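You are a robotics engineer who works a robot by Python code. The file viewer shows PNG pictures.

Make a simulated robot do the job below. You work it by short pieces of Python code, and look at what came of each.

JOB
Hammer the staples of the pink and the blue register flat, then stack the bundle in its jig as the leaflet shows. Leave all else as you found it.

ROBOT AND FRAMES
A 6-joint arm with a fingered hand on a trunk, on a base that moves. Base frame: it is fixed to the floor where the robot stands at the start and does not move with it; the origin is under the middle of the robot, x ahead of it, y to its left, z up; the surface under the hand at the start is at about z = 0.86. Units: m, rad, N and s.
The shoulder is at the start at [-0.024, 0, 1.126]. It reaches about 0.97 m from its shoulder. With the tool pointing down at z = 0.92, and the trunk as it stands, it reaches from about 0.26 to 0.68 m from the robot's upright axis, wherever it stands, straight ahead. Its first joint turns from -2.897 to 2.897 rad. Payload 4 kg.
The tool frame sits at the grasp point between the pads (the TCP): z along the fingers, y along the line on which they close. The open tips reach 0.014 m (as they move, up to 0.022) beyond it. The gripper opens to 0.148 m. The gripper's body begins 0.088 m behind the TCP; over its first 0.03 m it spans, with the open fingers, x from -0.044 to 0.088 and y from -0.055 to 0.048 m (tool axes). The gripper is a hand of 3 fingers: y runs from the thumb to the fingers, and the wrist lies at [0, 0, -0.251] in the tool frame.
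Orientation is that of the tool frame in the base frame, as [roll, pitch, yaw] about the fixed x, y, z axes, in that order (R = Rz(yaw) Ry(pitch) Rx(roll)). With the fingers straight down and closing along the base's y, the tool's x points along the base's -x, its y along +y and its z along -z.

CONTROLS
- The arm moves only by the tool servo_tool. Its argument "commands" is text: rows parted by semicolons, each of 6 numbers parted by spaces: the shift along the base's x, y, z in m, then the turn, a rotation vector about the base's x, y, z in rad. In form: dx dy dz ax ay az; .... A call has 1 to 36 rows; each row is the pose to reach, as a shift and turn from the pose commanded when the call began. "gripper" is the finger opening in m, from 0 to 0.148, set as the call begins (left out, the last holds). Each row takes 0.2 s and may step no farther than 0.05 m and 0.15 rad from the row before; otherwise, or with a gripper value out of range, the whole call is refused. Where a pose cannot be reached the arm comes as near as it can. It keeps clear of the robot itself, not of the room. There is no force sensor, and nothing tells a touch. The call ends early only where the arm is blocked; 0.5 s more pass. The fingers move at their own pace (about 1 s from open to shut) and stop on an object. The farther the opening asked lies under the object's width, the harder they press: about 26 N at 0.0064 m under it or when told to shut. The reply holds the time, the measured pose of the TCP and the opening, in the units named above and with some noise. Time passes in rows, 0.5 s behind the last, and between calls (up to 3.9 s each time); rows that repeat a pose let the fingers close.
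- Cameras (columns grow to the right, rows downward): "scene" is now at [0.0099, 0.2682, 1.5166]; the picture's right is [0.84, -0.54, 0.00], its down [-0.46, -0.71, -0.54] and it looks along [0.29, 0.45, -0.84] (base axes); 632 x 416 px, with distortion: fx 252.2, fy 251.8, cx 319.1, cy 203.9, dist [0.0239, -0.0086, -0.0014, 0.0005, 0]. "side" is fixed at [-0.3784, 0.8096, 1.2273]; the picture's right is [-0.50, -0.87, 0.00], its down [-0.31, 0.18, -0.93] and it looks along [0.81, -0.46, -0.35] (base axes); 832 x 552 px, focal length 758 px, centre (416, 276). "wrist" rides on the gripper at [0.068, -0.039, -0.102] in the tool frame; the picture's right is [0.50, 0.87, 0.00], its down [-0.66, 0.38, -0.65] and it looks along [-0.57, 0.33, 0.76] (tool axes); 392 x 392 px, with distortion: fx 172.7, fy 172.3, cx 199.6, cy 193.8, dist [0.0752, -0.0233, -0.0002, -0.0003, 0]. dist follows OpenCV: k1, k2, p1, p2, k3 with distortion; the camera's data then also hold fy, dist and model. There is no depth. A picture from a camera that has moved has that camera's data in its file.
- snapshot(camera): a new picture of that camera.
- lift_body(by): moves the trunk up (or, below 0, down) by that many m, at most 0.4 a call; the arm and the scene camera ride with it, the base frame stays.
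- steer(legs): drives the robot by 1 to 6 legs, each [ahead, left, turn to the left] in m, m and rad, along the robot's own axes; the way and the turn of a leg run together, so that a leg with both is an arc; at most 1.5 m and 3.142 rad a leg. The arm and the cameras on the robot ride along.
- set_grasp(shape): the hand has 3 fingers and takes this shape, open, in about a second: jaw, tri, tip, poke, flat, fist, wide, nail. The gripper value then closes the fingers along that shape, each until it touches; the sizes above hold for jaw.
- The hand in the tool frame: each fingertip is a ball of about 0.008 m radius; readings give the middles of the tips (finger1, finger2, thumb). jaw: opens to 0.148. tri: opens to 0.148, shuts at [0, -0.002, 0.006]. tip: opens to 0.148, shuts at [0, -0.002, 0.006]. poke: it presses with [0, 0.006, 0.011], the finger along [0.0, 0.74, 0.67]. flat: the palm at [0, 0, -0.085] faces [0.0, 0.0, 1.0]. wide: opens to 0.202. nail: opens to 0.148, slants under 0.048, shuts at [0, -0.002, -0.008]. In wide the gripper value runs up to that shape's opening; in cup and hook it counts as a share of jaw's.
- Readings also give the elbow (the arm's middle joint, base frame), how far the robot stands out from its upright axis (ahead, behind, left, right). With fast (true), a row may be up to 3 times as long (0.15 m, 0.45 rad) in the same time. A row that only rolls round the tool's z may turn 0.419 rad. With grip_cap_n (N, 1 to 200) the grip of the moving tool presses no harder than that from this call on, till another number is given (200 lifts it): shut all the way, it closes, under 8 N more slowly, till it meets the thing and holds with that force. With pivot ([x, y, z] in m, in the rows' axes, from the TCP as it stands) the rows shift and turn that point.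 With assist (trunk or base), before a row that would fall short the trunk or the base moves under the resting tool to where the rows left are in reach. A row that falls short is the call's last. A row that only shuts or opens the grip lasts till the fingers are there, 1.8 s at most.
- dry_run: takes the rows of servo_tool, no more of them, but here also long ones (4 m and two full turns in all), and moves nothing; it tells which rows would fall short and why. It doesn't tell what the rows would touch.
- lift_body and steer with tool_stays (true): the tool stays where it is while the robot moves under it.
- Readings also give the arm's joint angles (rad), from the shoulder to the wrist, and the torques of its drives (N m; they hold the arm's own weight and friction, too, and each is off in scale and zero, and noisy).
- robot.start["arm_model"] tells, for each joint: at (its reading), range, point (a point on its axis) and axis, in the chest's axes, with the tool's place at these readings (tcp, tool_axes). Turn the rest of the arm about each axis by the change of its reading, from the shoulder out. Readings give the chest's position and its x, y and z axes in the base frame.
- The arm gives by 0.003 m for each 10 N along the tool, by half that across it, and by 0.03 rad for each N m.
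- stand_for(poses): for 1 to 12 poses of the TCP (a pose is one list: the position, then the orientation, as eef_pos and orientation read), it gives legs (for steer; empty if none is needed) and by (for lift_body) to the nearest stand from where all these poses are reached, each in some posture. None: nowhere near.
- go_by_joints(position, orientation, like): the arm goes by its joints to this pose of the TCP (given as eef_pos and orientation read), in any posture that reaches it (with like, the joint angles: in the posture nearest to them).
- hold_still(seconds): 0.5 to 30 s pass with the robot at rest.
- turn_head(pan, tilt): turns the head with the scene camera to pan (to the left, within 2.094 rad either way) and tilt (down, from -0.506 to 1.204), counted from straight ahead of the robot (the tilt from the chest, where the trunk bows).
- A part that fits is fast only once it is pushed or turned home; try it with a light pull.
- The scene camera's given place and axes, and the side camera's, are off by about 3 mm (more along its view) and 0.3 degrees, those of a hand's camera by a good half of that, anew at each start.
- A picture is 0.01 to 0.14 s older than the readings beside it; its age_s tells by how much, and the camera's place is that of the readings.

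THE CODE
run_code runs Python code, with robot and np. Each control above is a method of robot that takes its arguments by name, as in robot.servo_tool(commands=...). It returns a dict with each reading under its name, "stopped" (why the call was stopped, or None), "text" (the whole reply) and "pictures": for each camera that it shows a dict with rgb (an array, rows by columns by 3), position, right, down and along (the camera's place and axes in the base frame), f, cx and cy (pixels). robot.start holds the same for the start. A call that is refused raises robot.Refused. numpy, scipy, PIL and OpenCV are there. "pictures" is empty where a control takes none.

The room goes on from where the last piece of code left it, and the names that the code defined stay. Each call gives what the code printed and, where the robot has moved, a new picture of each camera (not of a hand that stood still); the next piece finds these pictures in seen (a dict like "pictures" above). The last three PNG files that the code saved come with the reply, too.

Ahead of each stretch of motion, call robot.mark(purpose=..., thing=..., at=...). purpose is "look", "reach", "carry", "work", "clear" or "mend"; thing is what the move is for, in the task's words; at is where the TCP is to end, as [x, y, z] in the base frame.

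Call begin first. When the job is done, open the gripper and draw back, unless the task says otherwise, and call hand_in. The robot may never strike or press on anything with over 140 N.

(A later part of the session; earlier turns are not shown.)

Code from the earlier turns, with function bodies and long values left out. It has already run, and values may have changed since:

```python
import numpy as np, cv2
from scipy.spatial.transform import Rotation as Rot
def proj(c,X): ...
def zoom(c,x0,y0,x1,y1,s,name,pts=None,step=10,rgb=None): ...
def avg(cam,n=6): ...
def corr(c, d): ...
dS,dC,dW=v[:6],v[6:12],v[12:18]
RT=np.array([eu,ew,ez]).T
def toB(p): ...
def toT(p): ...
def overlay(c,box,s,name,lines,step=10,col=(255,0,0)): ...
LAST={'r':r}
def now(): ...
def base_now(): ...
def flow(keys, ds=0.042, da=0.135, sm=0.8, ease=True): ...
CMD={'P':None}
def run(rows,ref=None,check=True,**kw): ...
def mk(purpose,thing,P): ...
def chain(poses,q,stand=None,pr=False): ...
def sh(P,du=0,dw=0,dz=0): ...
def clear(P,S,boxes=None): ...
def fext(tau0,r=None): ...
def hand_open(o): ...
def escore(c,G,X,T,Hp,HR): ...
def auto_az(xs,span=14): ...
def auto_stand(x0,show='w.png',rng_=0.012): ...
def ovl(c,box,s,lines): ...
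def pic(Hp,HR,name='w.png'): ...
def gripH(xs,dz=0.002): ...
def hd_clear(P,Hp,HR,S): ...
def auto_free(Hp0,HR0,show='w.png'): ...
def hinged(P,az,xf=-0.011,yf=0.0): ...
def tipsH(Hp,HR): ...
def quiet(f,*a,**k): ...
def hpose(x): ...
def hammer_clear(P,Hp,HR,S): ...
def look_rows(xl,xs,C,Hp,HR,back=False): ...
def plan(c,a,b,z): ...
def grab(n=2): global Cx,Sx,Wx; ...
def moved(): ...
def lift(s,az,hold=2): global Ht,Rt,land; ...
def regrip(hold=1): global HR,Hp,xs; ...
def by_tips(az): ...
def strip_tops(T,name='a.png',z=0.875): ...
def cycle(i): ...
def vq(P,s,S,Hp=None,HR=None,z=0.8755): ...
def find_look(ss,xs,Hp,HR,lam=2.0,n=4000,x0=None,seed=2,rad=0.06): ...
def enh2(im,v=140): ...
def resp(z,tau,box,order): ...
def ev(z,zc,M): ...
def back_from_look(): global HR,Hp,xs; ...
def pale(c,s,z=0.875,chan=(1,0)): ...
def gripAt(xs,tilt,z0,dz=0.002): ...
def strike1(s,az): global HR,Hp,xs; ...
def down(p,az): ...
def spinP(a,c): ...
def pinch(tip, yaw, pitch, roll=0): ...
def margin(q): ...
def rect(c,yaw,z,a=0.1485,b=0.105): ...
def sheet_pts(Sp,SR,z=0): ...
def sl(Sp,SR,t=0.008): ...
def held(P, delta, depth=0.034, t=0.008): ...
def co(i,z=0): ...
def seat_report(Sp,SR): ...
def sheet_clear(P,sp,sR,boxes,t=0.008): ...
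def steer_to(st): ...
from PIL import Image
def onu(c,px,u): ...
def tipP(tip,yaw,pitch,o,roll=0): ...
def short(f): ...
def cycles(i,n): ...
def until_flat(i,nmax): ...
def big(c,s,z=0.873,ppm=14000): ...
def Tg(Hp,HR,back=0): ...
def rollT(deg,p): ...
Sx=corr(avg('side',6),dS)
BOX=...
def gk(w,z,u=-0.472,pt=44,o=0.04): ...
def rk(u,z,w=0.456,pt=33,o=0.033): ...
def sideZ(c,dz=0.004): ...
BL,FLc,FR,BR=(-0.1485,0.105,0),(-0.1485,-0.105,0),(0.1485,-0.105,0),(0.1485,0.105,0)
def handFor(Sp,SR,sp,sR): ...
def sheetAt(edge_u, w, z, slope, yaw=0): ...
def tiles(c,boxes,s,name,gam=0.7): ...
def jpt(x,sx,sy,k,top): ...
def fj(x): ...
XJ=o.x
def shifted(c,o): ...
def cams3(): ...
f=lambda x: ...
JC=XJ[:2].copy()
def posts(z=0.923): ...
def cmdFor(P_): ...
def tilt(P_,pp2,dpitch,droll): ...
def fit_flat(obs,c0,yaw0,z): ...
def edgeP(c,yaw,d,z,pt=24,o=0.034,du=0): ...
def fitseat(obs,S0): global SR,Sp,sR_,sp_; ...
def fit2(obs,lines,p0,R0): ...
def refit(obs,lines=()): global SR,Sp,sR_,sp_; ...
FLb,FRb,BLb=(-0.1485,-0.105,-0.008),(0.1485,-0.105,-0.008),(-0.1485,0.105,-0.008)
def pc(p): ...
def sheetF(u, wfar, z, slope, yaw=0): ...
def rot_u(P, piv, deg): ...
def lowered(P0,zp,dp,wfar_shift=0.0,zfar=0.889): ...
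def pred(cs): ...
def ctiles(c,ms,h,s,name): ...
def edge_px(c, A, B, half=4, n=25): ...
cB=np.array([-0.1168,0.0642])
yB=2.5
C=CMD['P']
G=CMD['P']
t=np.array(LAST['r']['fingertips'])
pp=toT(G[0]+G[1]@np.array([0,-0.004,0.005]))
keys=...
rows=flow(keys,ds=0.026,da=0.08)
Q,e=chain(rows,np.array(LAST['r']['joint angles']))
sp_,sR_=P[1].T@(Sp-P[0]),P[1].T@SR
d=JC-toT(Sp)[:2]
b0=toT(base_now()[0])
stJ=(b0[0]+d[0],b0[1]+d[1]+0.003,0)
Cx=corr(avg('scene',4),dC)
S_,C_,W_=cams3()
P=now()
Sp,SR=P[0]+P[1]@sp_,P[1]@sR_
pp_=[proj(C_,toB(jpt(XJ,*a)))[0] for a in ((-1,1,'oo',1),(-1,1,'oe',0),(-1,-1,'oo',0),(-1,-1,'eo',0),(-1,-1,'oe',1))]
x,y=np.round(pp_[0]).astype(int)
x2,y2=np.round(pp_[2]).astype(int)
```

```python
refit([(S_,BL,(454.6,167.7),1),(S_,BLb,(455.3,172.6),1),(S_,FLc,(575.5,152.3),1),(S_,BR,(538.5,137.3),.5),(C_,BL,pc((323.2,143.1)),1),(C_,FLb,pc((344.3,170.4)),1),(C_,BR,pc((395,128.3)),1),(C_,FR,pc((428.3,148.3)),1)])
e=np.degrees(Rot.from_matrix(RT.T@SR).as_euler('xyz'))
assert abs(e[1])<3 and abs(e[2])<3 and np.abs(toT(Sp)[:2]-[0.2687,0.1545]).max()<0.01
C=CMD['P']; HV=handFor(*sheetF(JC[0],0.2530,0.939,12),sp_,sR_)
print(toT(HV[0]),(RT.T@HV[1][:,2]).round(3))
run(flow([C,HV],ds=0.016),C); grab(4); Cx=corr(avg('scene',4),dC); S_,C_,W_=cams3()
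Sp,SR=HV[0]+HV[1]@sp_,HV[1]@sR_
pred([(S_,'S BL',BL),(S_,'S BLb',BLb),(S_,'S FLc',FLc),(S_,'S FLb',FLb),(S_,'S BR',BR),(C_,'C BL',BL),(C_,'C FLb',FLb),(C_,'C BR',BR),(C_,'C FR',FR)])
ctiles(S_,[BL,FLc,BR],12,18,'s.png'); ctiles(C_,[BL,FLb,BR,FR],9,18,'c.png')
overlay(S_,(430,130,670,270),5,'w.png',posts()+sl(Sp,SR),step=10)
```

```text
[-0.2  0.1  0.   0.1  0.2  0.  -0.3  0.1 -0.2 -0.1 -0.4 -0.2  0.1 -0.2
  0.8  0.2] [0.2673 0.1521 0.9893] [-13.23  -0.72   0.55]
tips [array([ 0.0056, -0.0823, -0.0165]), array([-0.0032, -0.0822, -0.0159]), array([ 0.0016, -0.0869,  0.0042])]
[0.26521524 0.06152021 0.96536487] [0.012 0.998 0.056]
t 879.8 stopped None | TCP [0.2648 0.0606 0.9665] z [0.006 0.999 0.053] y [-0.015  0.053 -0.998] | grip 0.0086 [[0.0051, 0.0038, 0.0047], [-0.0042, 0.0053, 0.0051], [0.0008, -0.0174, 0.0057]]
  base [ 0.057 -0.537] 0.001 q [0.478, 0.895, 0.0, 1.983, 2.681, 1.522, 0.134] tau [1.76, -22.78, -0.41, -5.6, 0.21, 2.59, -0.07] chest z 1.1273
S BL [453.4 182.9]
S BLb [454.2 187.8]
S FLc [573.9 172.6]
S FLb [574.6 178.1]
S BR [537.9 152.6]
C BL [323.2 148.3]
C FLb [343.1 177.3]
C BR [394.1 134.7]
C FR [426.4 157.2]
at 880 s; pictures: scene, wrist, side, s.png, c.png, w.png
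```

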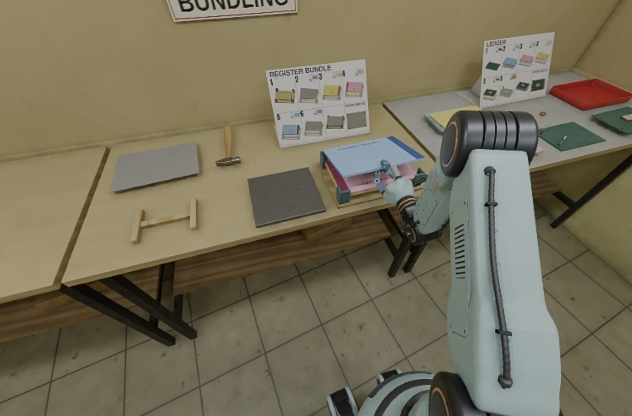

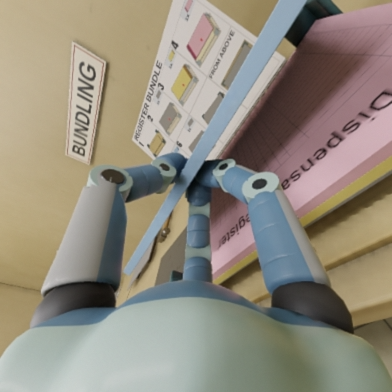

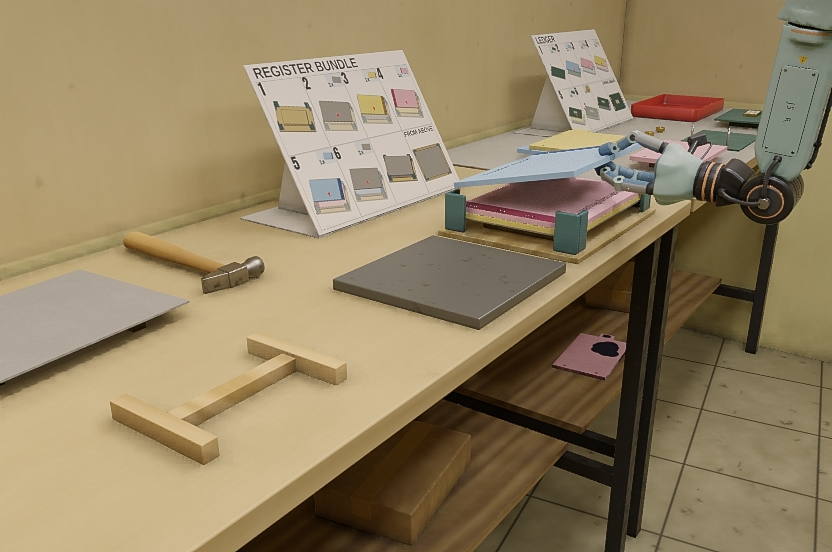

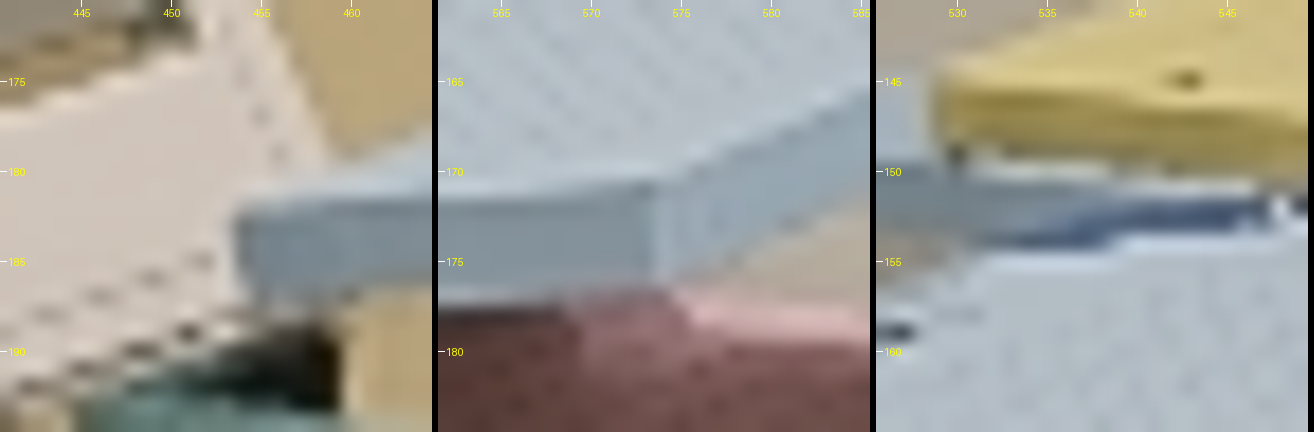

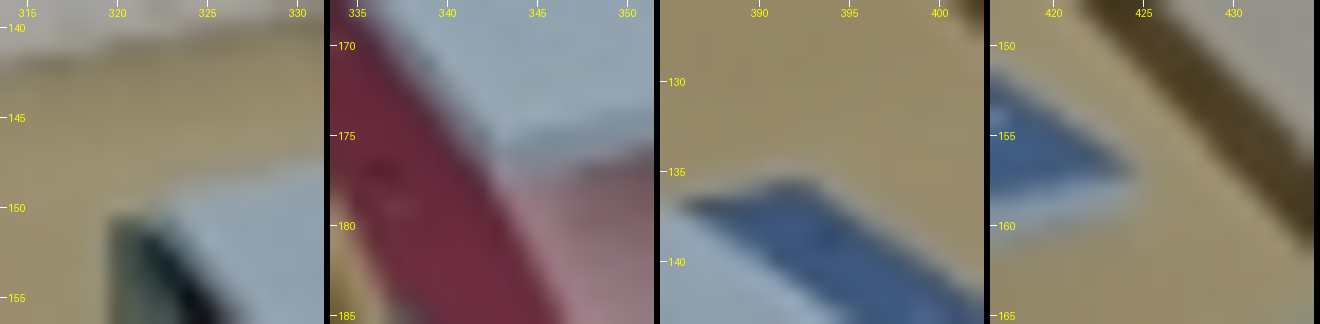

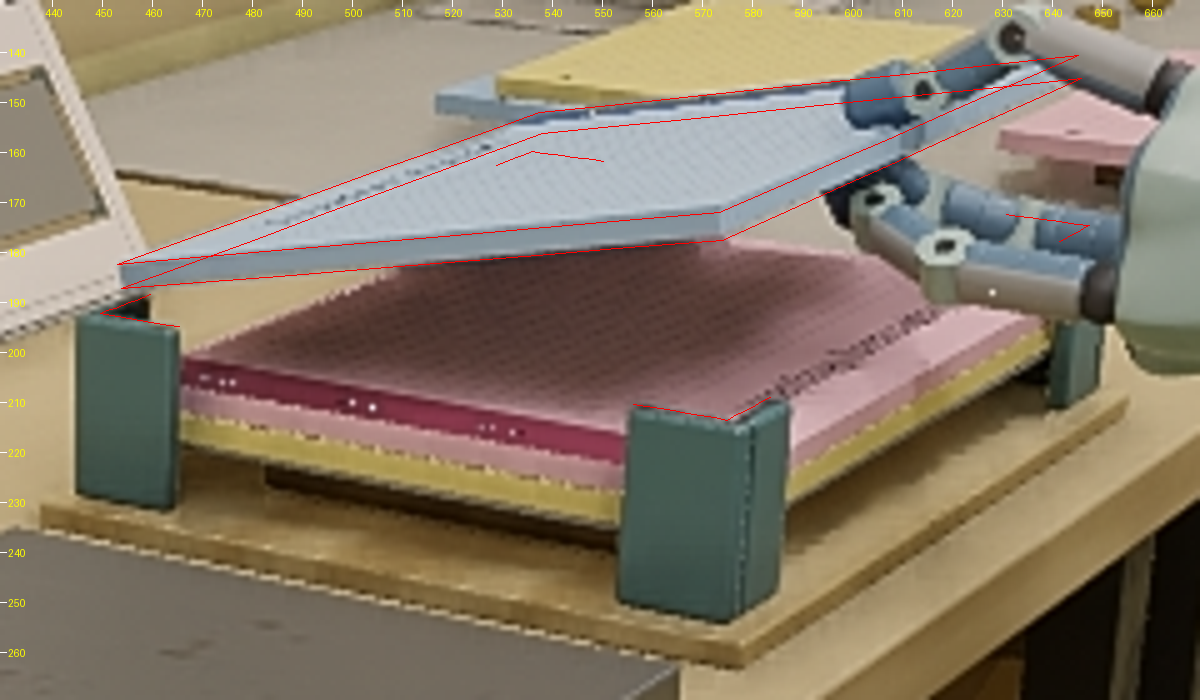

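```python
a,b,res=fit2([(S_,BL,(453.4,182.3),1),(S_,BLb,(454.3,187.3),1),(S_,FLc,(573.5,170.6),1),(S_,FLb,(574.2,176.3),1),(S_,BR,(537.5,152.2),.5),(C_,BL,pc((322.4,148.9)),.5),(C_,FLb,pc((342.9,177.5)),1),(C_,BR,pc((392.9,135.0)),1),(C_,FR,pc((425.2,157.2)),1)],[],Sp,SR)
print(res,toT(a).round(4),np.degrees(Rot.from_matrix(RT.T@b).as_euler('xyz')).round(2),toT(Sp).round(4))
print([np.round(p,4).tolist() for p in sl(a,b)[0][:4]])
tiles(Cx,[(314,144,336,170),(331,178,353,208)],22,'p.png',1)
print(np.round([proj(C_,toB(jpt(XJ,*k)))[0] for k in ((-1,1,'oo',1),(-1,1,'oe',0),(-1,-1,'oo',0),(-1,-1,'eo',0),(-1,-1,'oe',1))],1))
```

```text
[-0.2  0.1 -0.3 -0.   0.3  0.2  0.3  0.   0.   0.3 -0.1 -0.3 -0.6 -0.7
  0.3 -0.   0.4 -0.2] [0.2638 0.1504 0.962 ] [-12.42   0.3    0.07] [0.2647 0.1503 0.9608]
[[0.1156, 0.0476, 0.9853], [0.4126, 0.048, 0.9838], [0.4121, 0.2531, 0.9386], [0.1151, 0.2527, 0.9401]]
[[320.  150.6]
 [322.6 168.3]
 [339.6 204. ]
 [349.3 201.7]
 [337.  184.8]]
at 880 s; pictures: p.png
```

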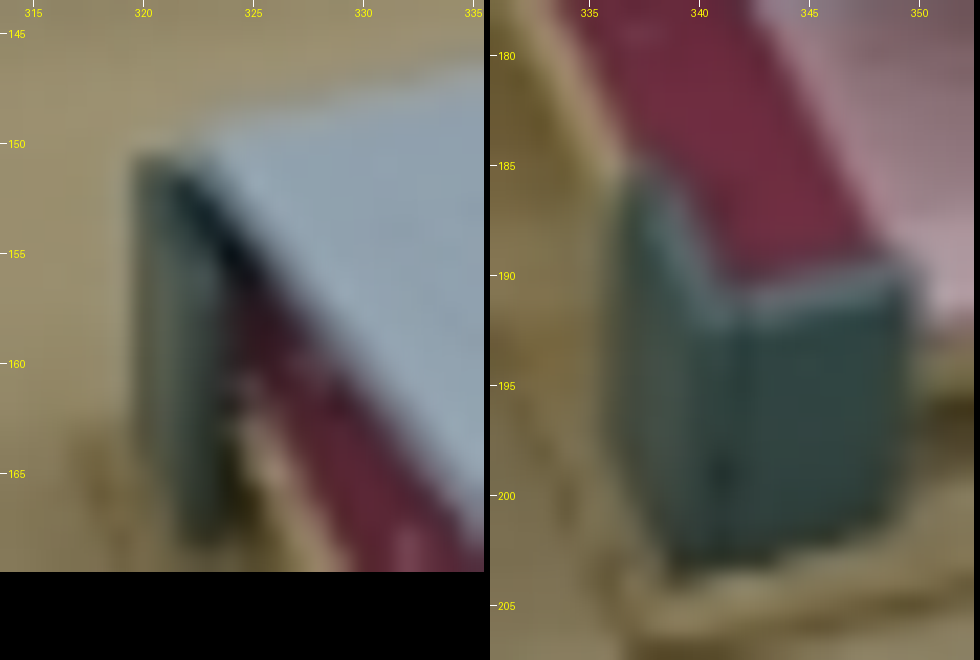

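```python
C=CMD['P']
uB=JC[0]+0.0007
rows=[handFor(*sheetF(uB,0.2530,z,12),sp_,sR_) for z in (0.933,0.924,0.9145)]
P0=rows[-1]; z0=toT(P0[0]+P0[1]@np.array([0,-0.004,0.005]))[2]; print(z0)
rows+=[lowered(P0,z0+(0.9225-z0)*s,22*s,0.001*s,zfar=0.9105-0.0055*min(1,2.5*s)) for s in (0.2,0.42,0.64,0.85,1.0)]
print([toT(p[0]).round(4).tolist() for p in rows]); print((RT.T@rows[-1][1][:,2]).round(3),clear(rows[-1],hand_open(0.003)),clear(rows[-1],hand_open(0.022)))
tau0=LAST['r']['joint torques']
mk('carry','blue register',rows[-1])
r=run(rows,C); print(fext(tau0))
grab(2); S_,C_,W_=cams3()
overlay(S_,(420,120,700,290),4,'a.png',posts())
overlay(C_,(305,120,445,215),8,'b.png',posts())
Image.fromarray(Wx['rgb']).resize((980,980),Image.BICUBIC).save('c.png')
```

```text
0.9451385222352138
[[0.2659, 0.0615, 0.9594], [0.2659, 0.0615, 0.9504], [0.2659, 0.0615, 0.9409], [0.2659, 0.0611, 0.9367], [0.2659, 0.0606, 0.9322], [0.2659, 0.0598, 0.9277], [0.2659, 0.0592, 0.9234], [0.2659, 0.0589, 0.9203]]
[ 0.012  0.947 -0.322] [(0.0009, 'stack', 8), (0.0262, 'plat', 0)] [(-0.0016, 'stack', 1), (0.023, 'plat', 6)]
t 882.2 stopped None | TCP [0.2647 0.0567 0.9216] z [ 0.013  0.948 -0.319] y [-0.016 -0.318 -0.948] | grip 0.0102 [[0.0045, 0.0059, 0.0054], [-0.0036, 0.0064, 0.0066], [0.0005, -0.0124, 0.0031]]
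  base [ 0.057 -0.537] 0.001 q [0.473, 0.777, 0.0, 2.011, 2.623, 1.066, 0.188] tau [1.85, -19.6, -0.17, -4.87, 0.07, 1.21, 0.0] chest z 1.1274
[-1.2 -2.7  5.9]
at 882 s; pictures: scene, wrist, side, a.png, b.png, c.png
```

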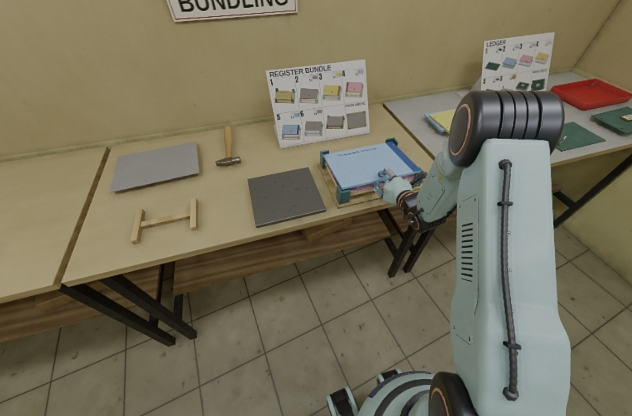

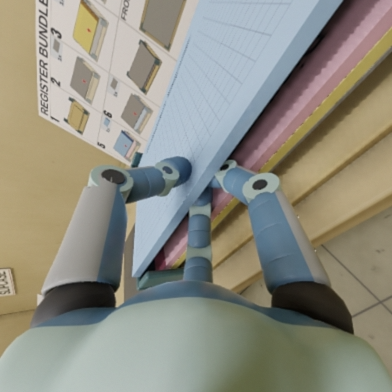

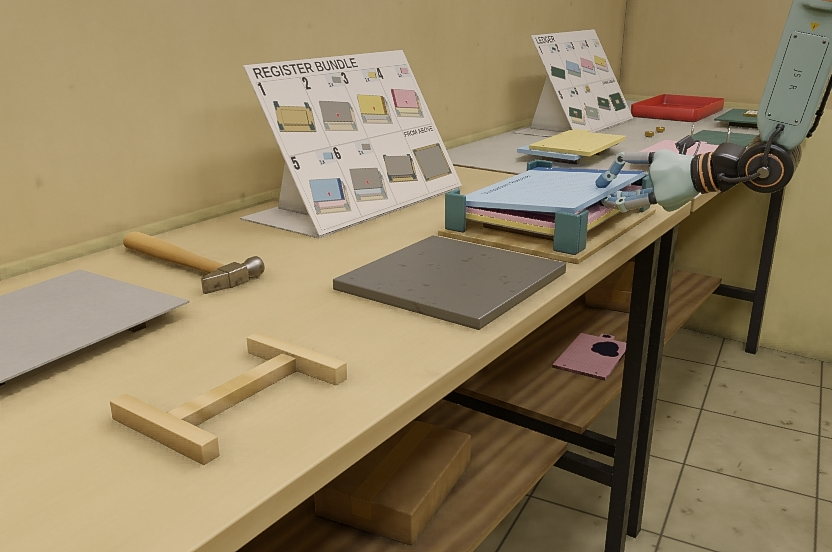

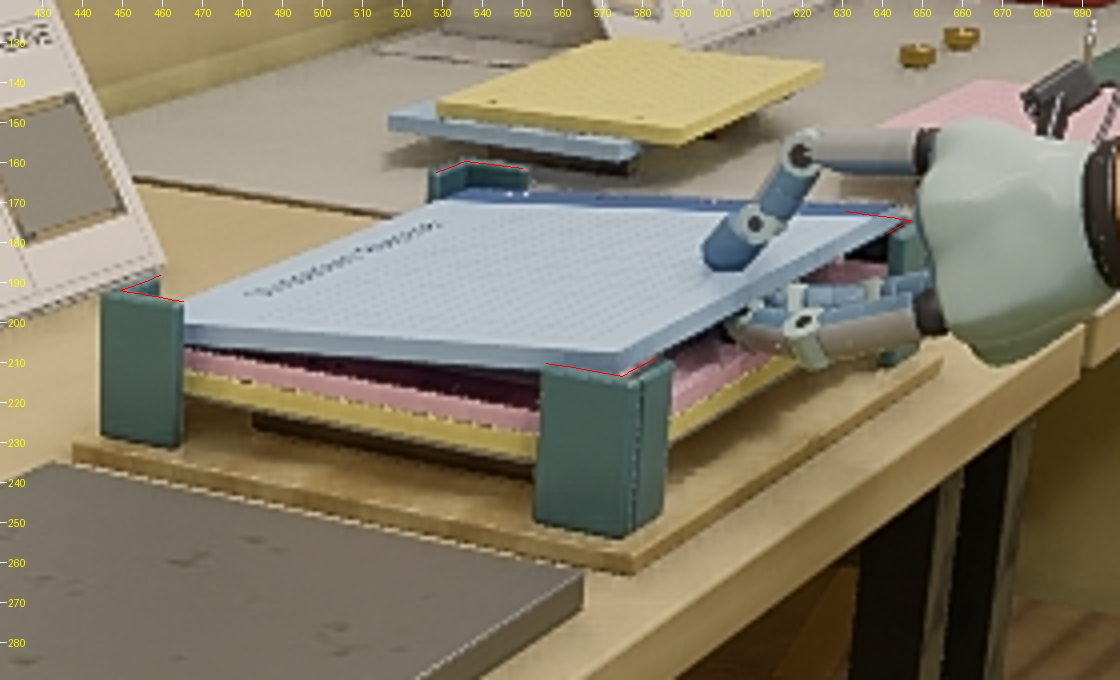

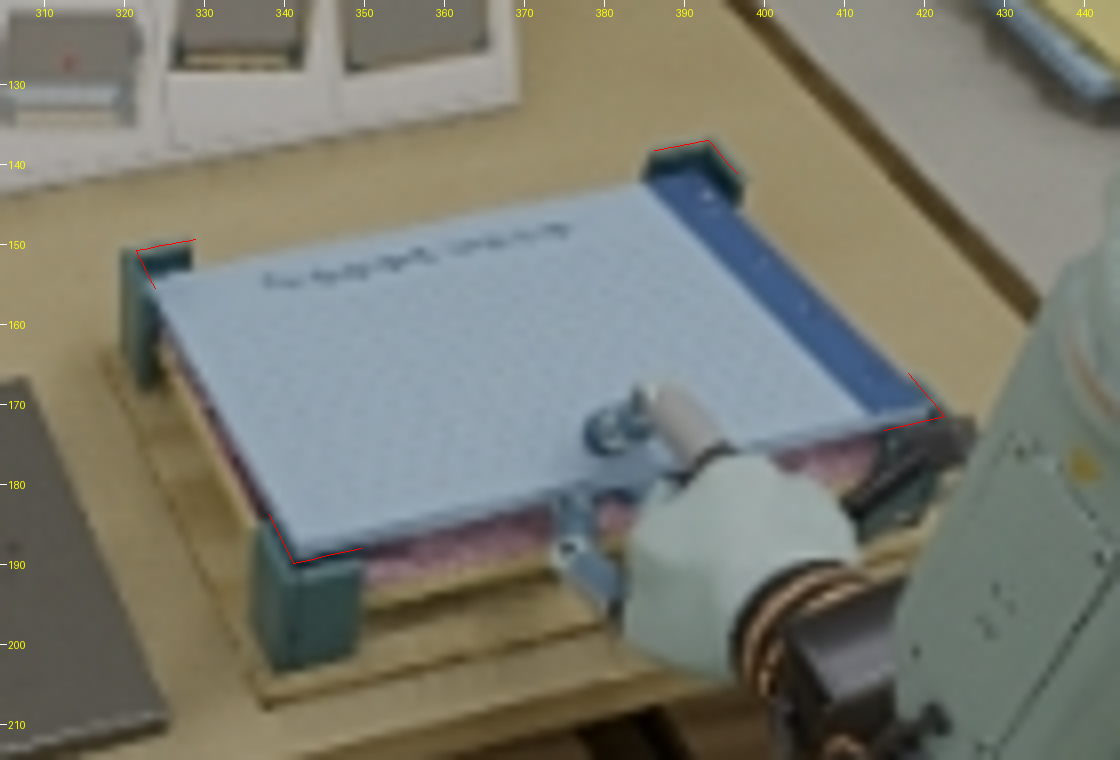

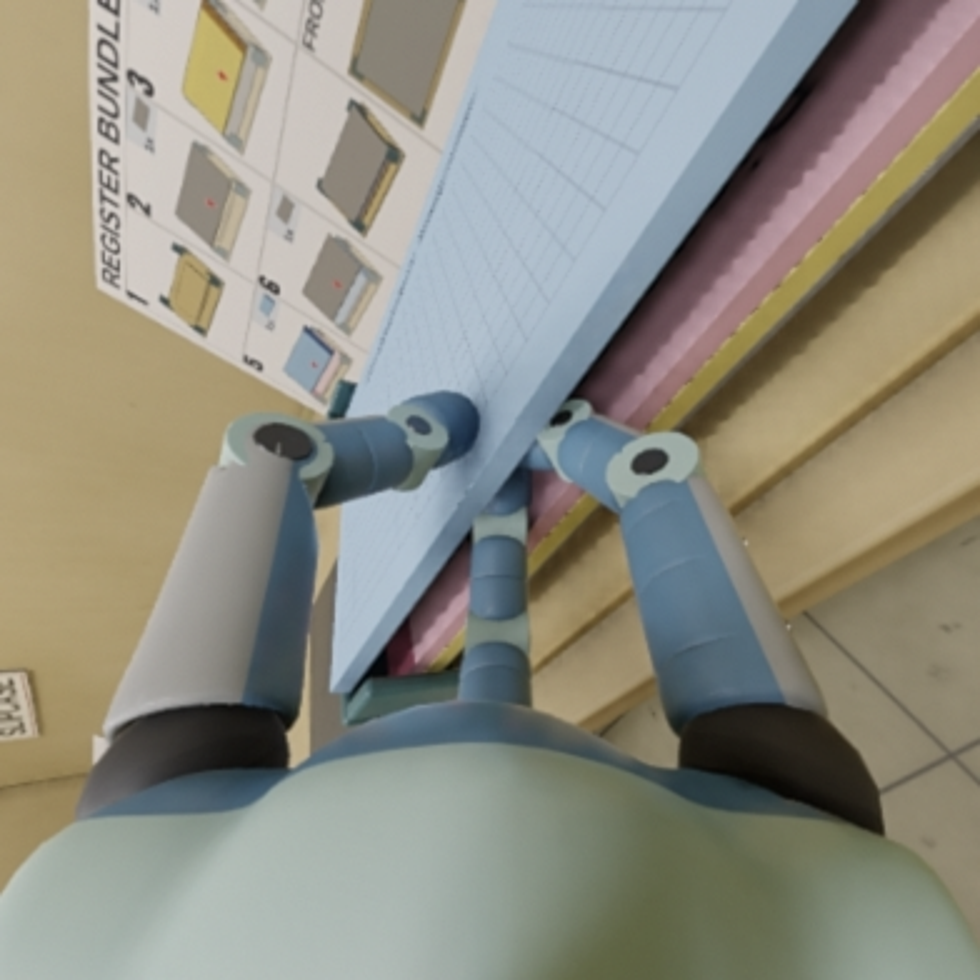

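```python
C=CMD['P']
Q=sh(C,0,0.0005,-0.0012)
tau0=LAST['r']['joint torques']
mk('clear','blue register',sh(Q,0,-0.06,0))
run([sh(C,0,0.0003,-0.0006),Q],C,gripper=0.022); print(fext(tau0))
grab(3); S_,C_,W_=cams3()
overlay(S_,(540,160,670,240),9,'a.png',posts())
Image.fromarray(Wx['rgb']).resize((980,980),Image.BICUBIC).save('c.png')
```

```text
t 883.7 stopped None | TCP [0.2645 0.057  0.9225] z [ 0.013  0.947 -0.321] y [-0.013 -0.321 -0.947] | grip 0.0237 [[0.0192, 0.0076, 0.0059], [-0.0179, 0.0087, 0.0059], [0.0003, -0.0188, 0.0061]]
  base [ 0.057 -0.537] 0.001 q [0.471, 0.773, 0.0, 2.011, 2.625, 1.059, 0.188] tau [1.43, -15.29, 0.01, -2.37, 0.05, -0.5, -0.05] chest z 1.1279
[0.4 0.5 6.6]
at 884 s; pictures: scene, wrist, side, a.png, c.png
```

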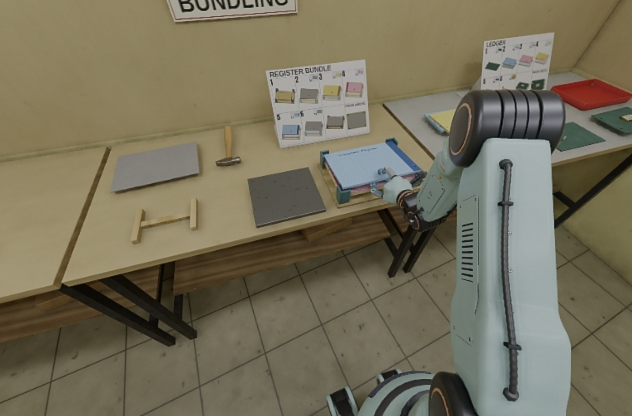

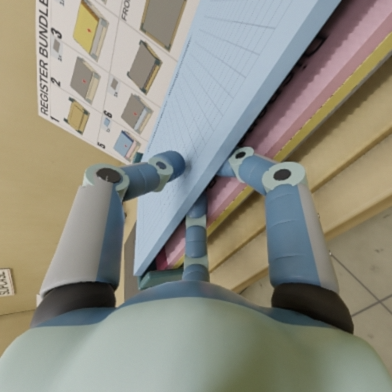

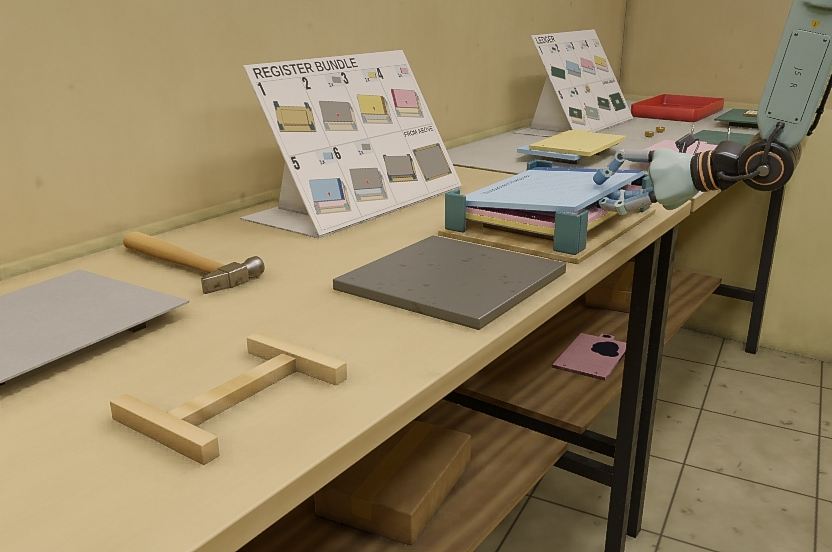

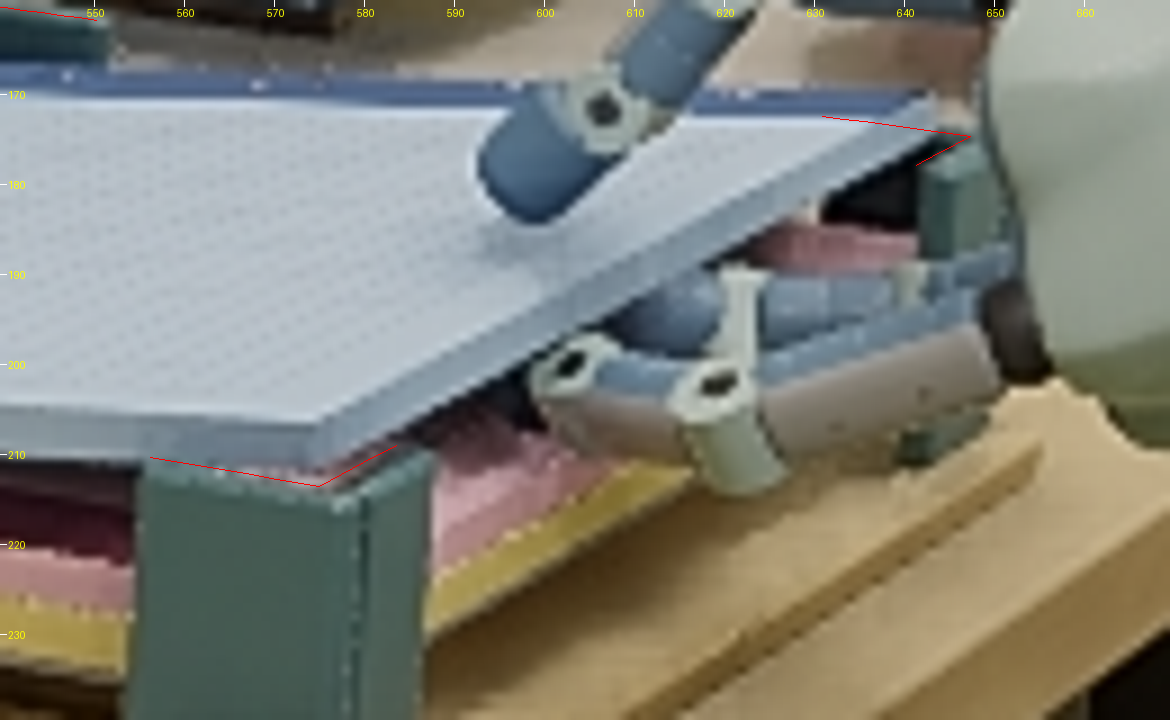

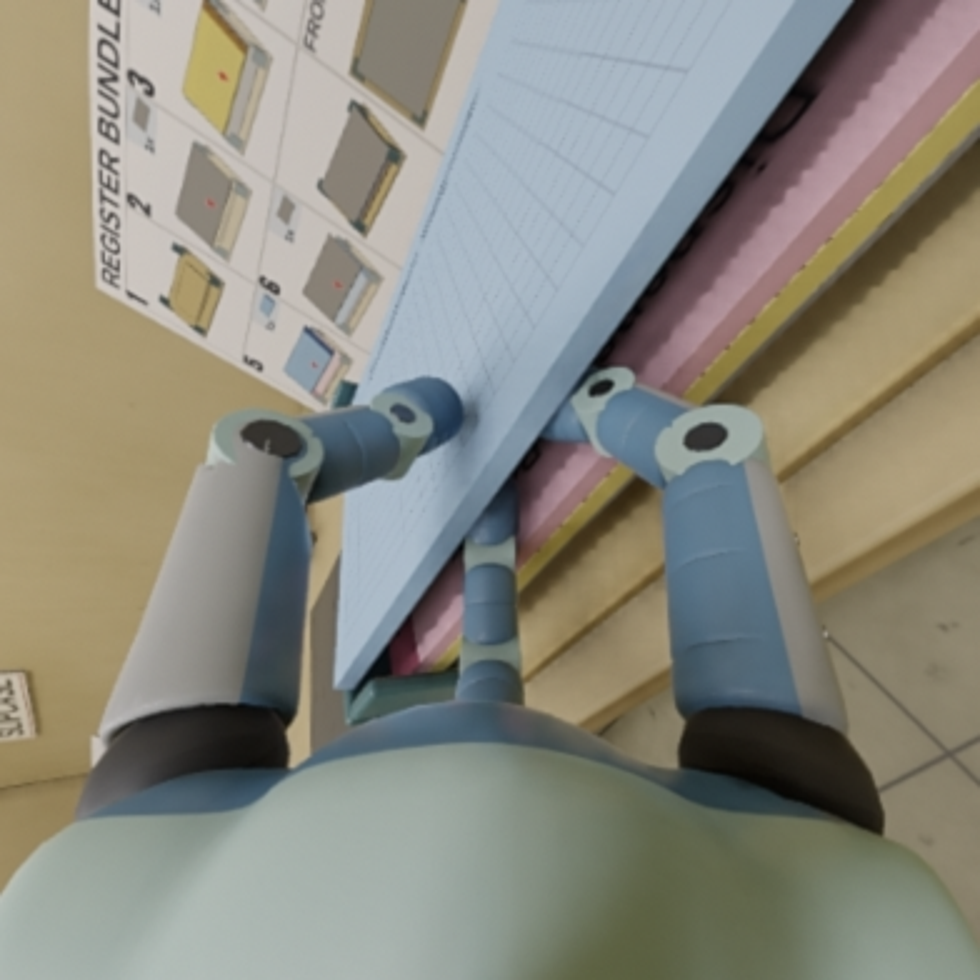

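```python
P0=CMD['P']
rows=[sh(P0,0,-0.002,0.0012),sh(P0,0,-0.009,0.0012),sh(P0,0,-0.017,0.0005),sh(P0,0,-0.025,-0.002),sh(P0,0,-0.034,-0.005),sh(P0,0,-0.044,-0.005),sh(P0,0,-0.052,-0.003)]
mk('clear','blue register',rows[-1])
r=run(rows,P0)
grab(3); S_,C_,W_=cams3()
overlay(S_,(420,120,700,290),4,'a.png',posts()+[rect(JC,0,0.909)])
overlay(C_,(305,120,445,215),8,'b.png',posts()+[rect(JC,0,0.909)])
Image.fromarray(Wx['rgb']).resize((980,980),Image.BICUBIC).save('c.png')
```

```text
t 885.5 stopped None | TCP [0.2659 0.0038 0.9175] z [ 0.011  0.947 -0.321] y [-0.013 -0.321 -0.947] | grip 0.0208 [[0.0165, 0.0096, 0.0055], [-0.0159, 0.0102, 0.0054], [0.0003, -0.0188, 0.0061]]
  base [ 0.057 -0.537] 0.001 q [0.532, 0.752, 0.0, 2.157, 2.588, 1.176, 0.136] tau [1.58, -17.7, -0.28, -3.95, -0.05, 0.95, -0.02] chest z 1.1279
at 886 s; pictures: scene, wrist, side, a.png, b.png, c.png
```

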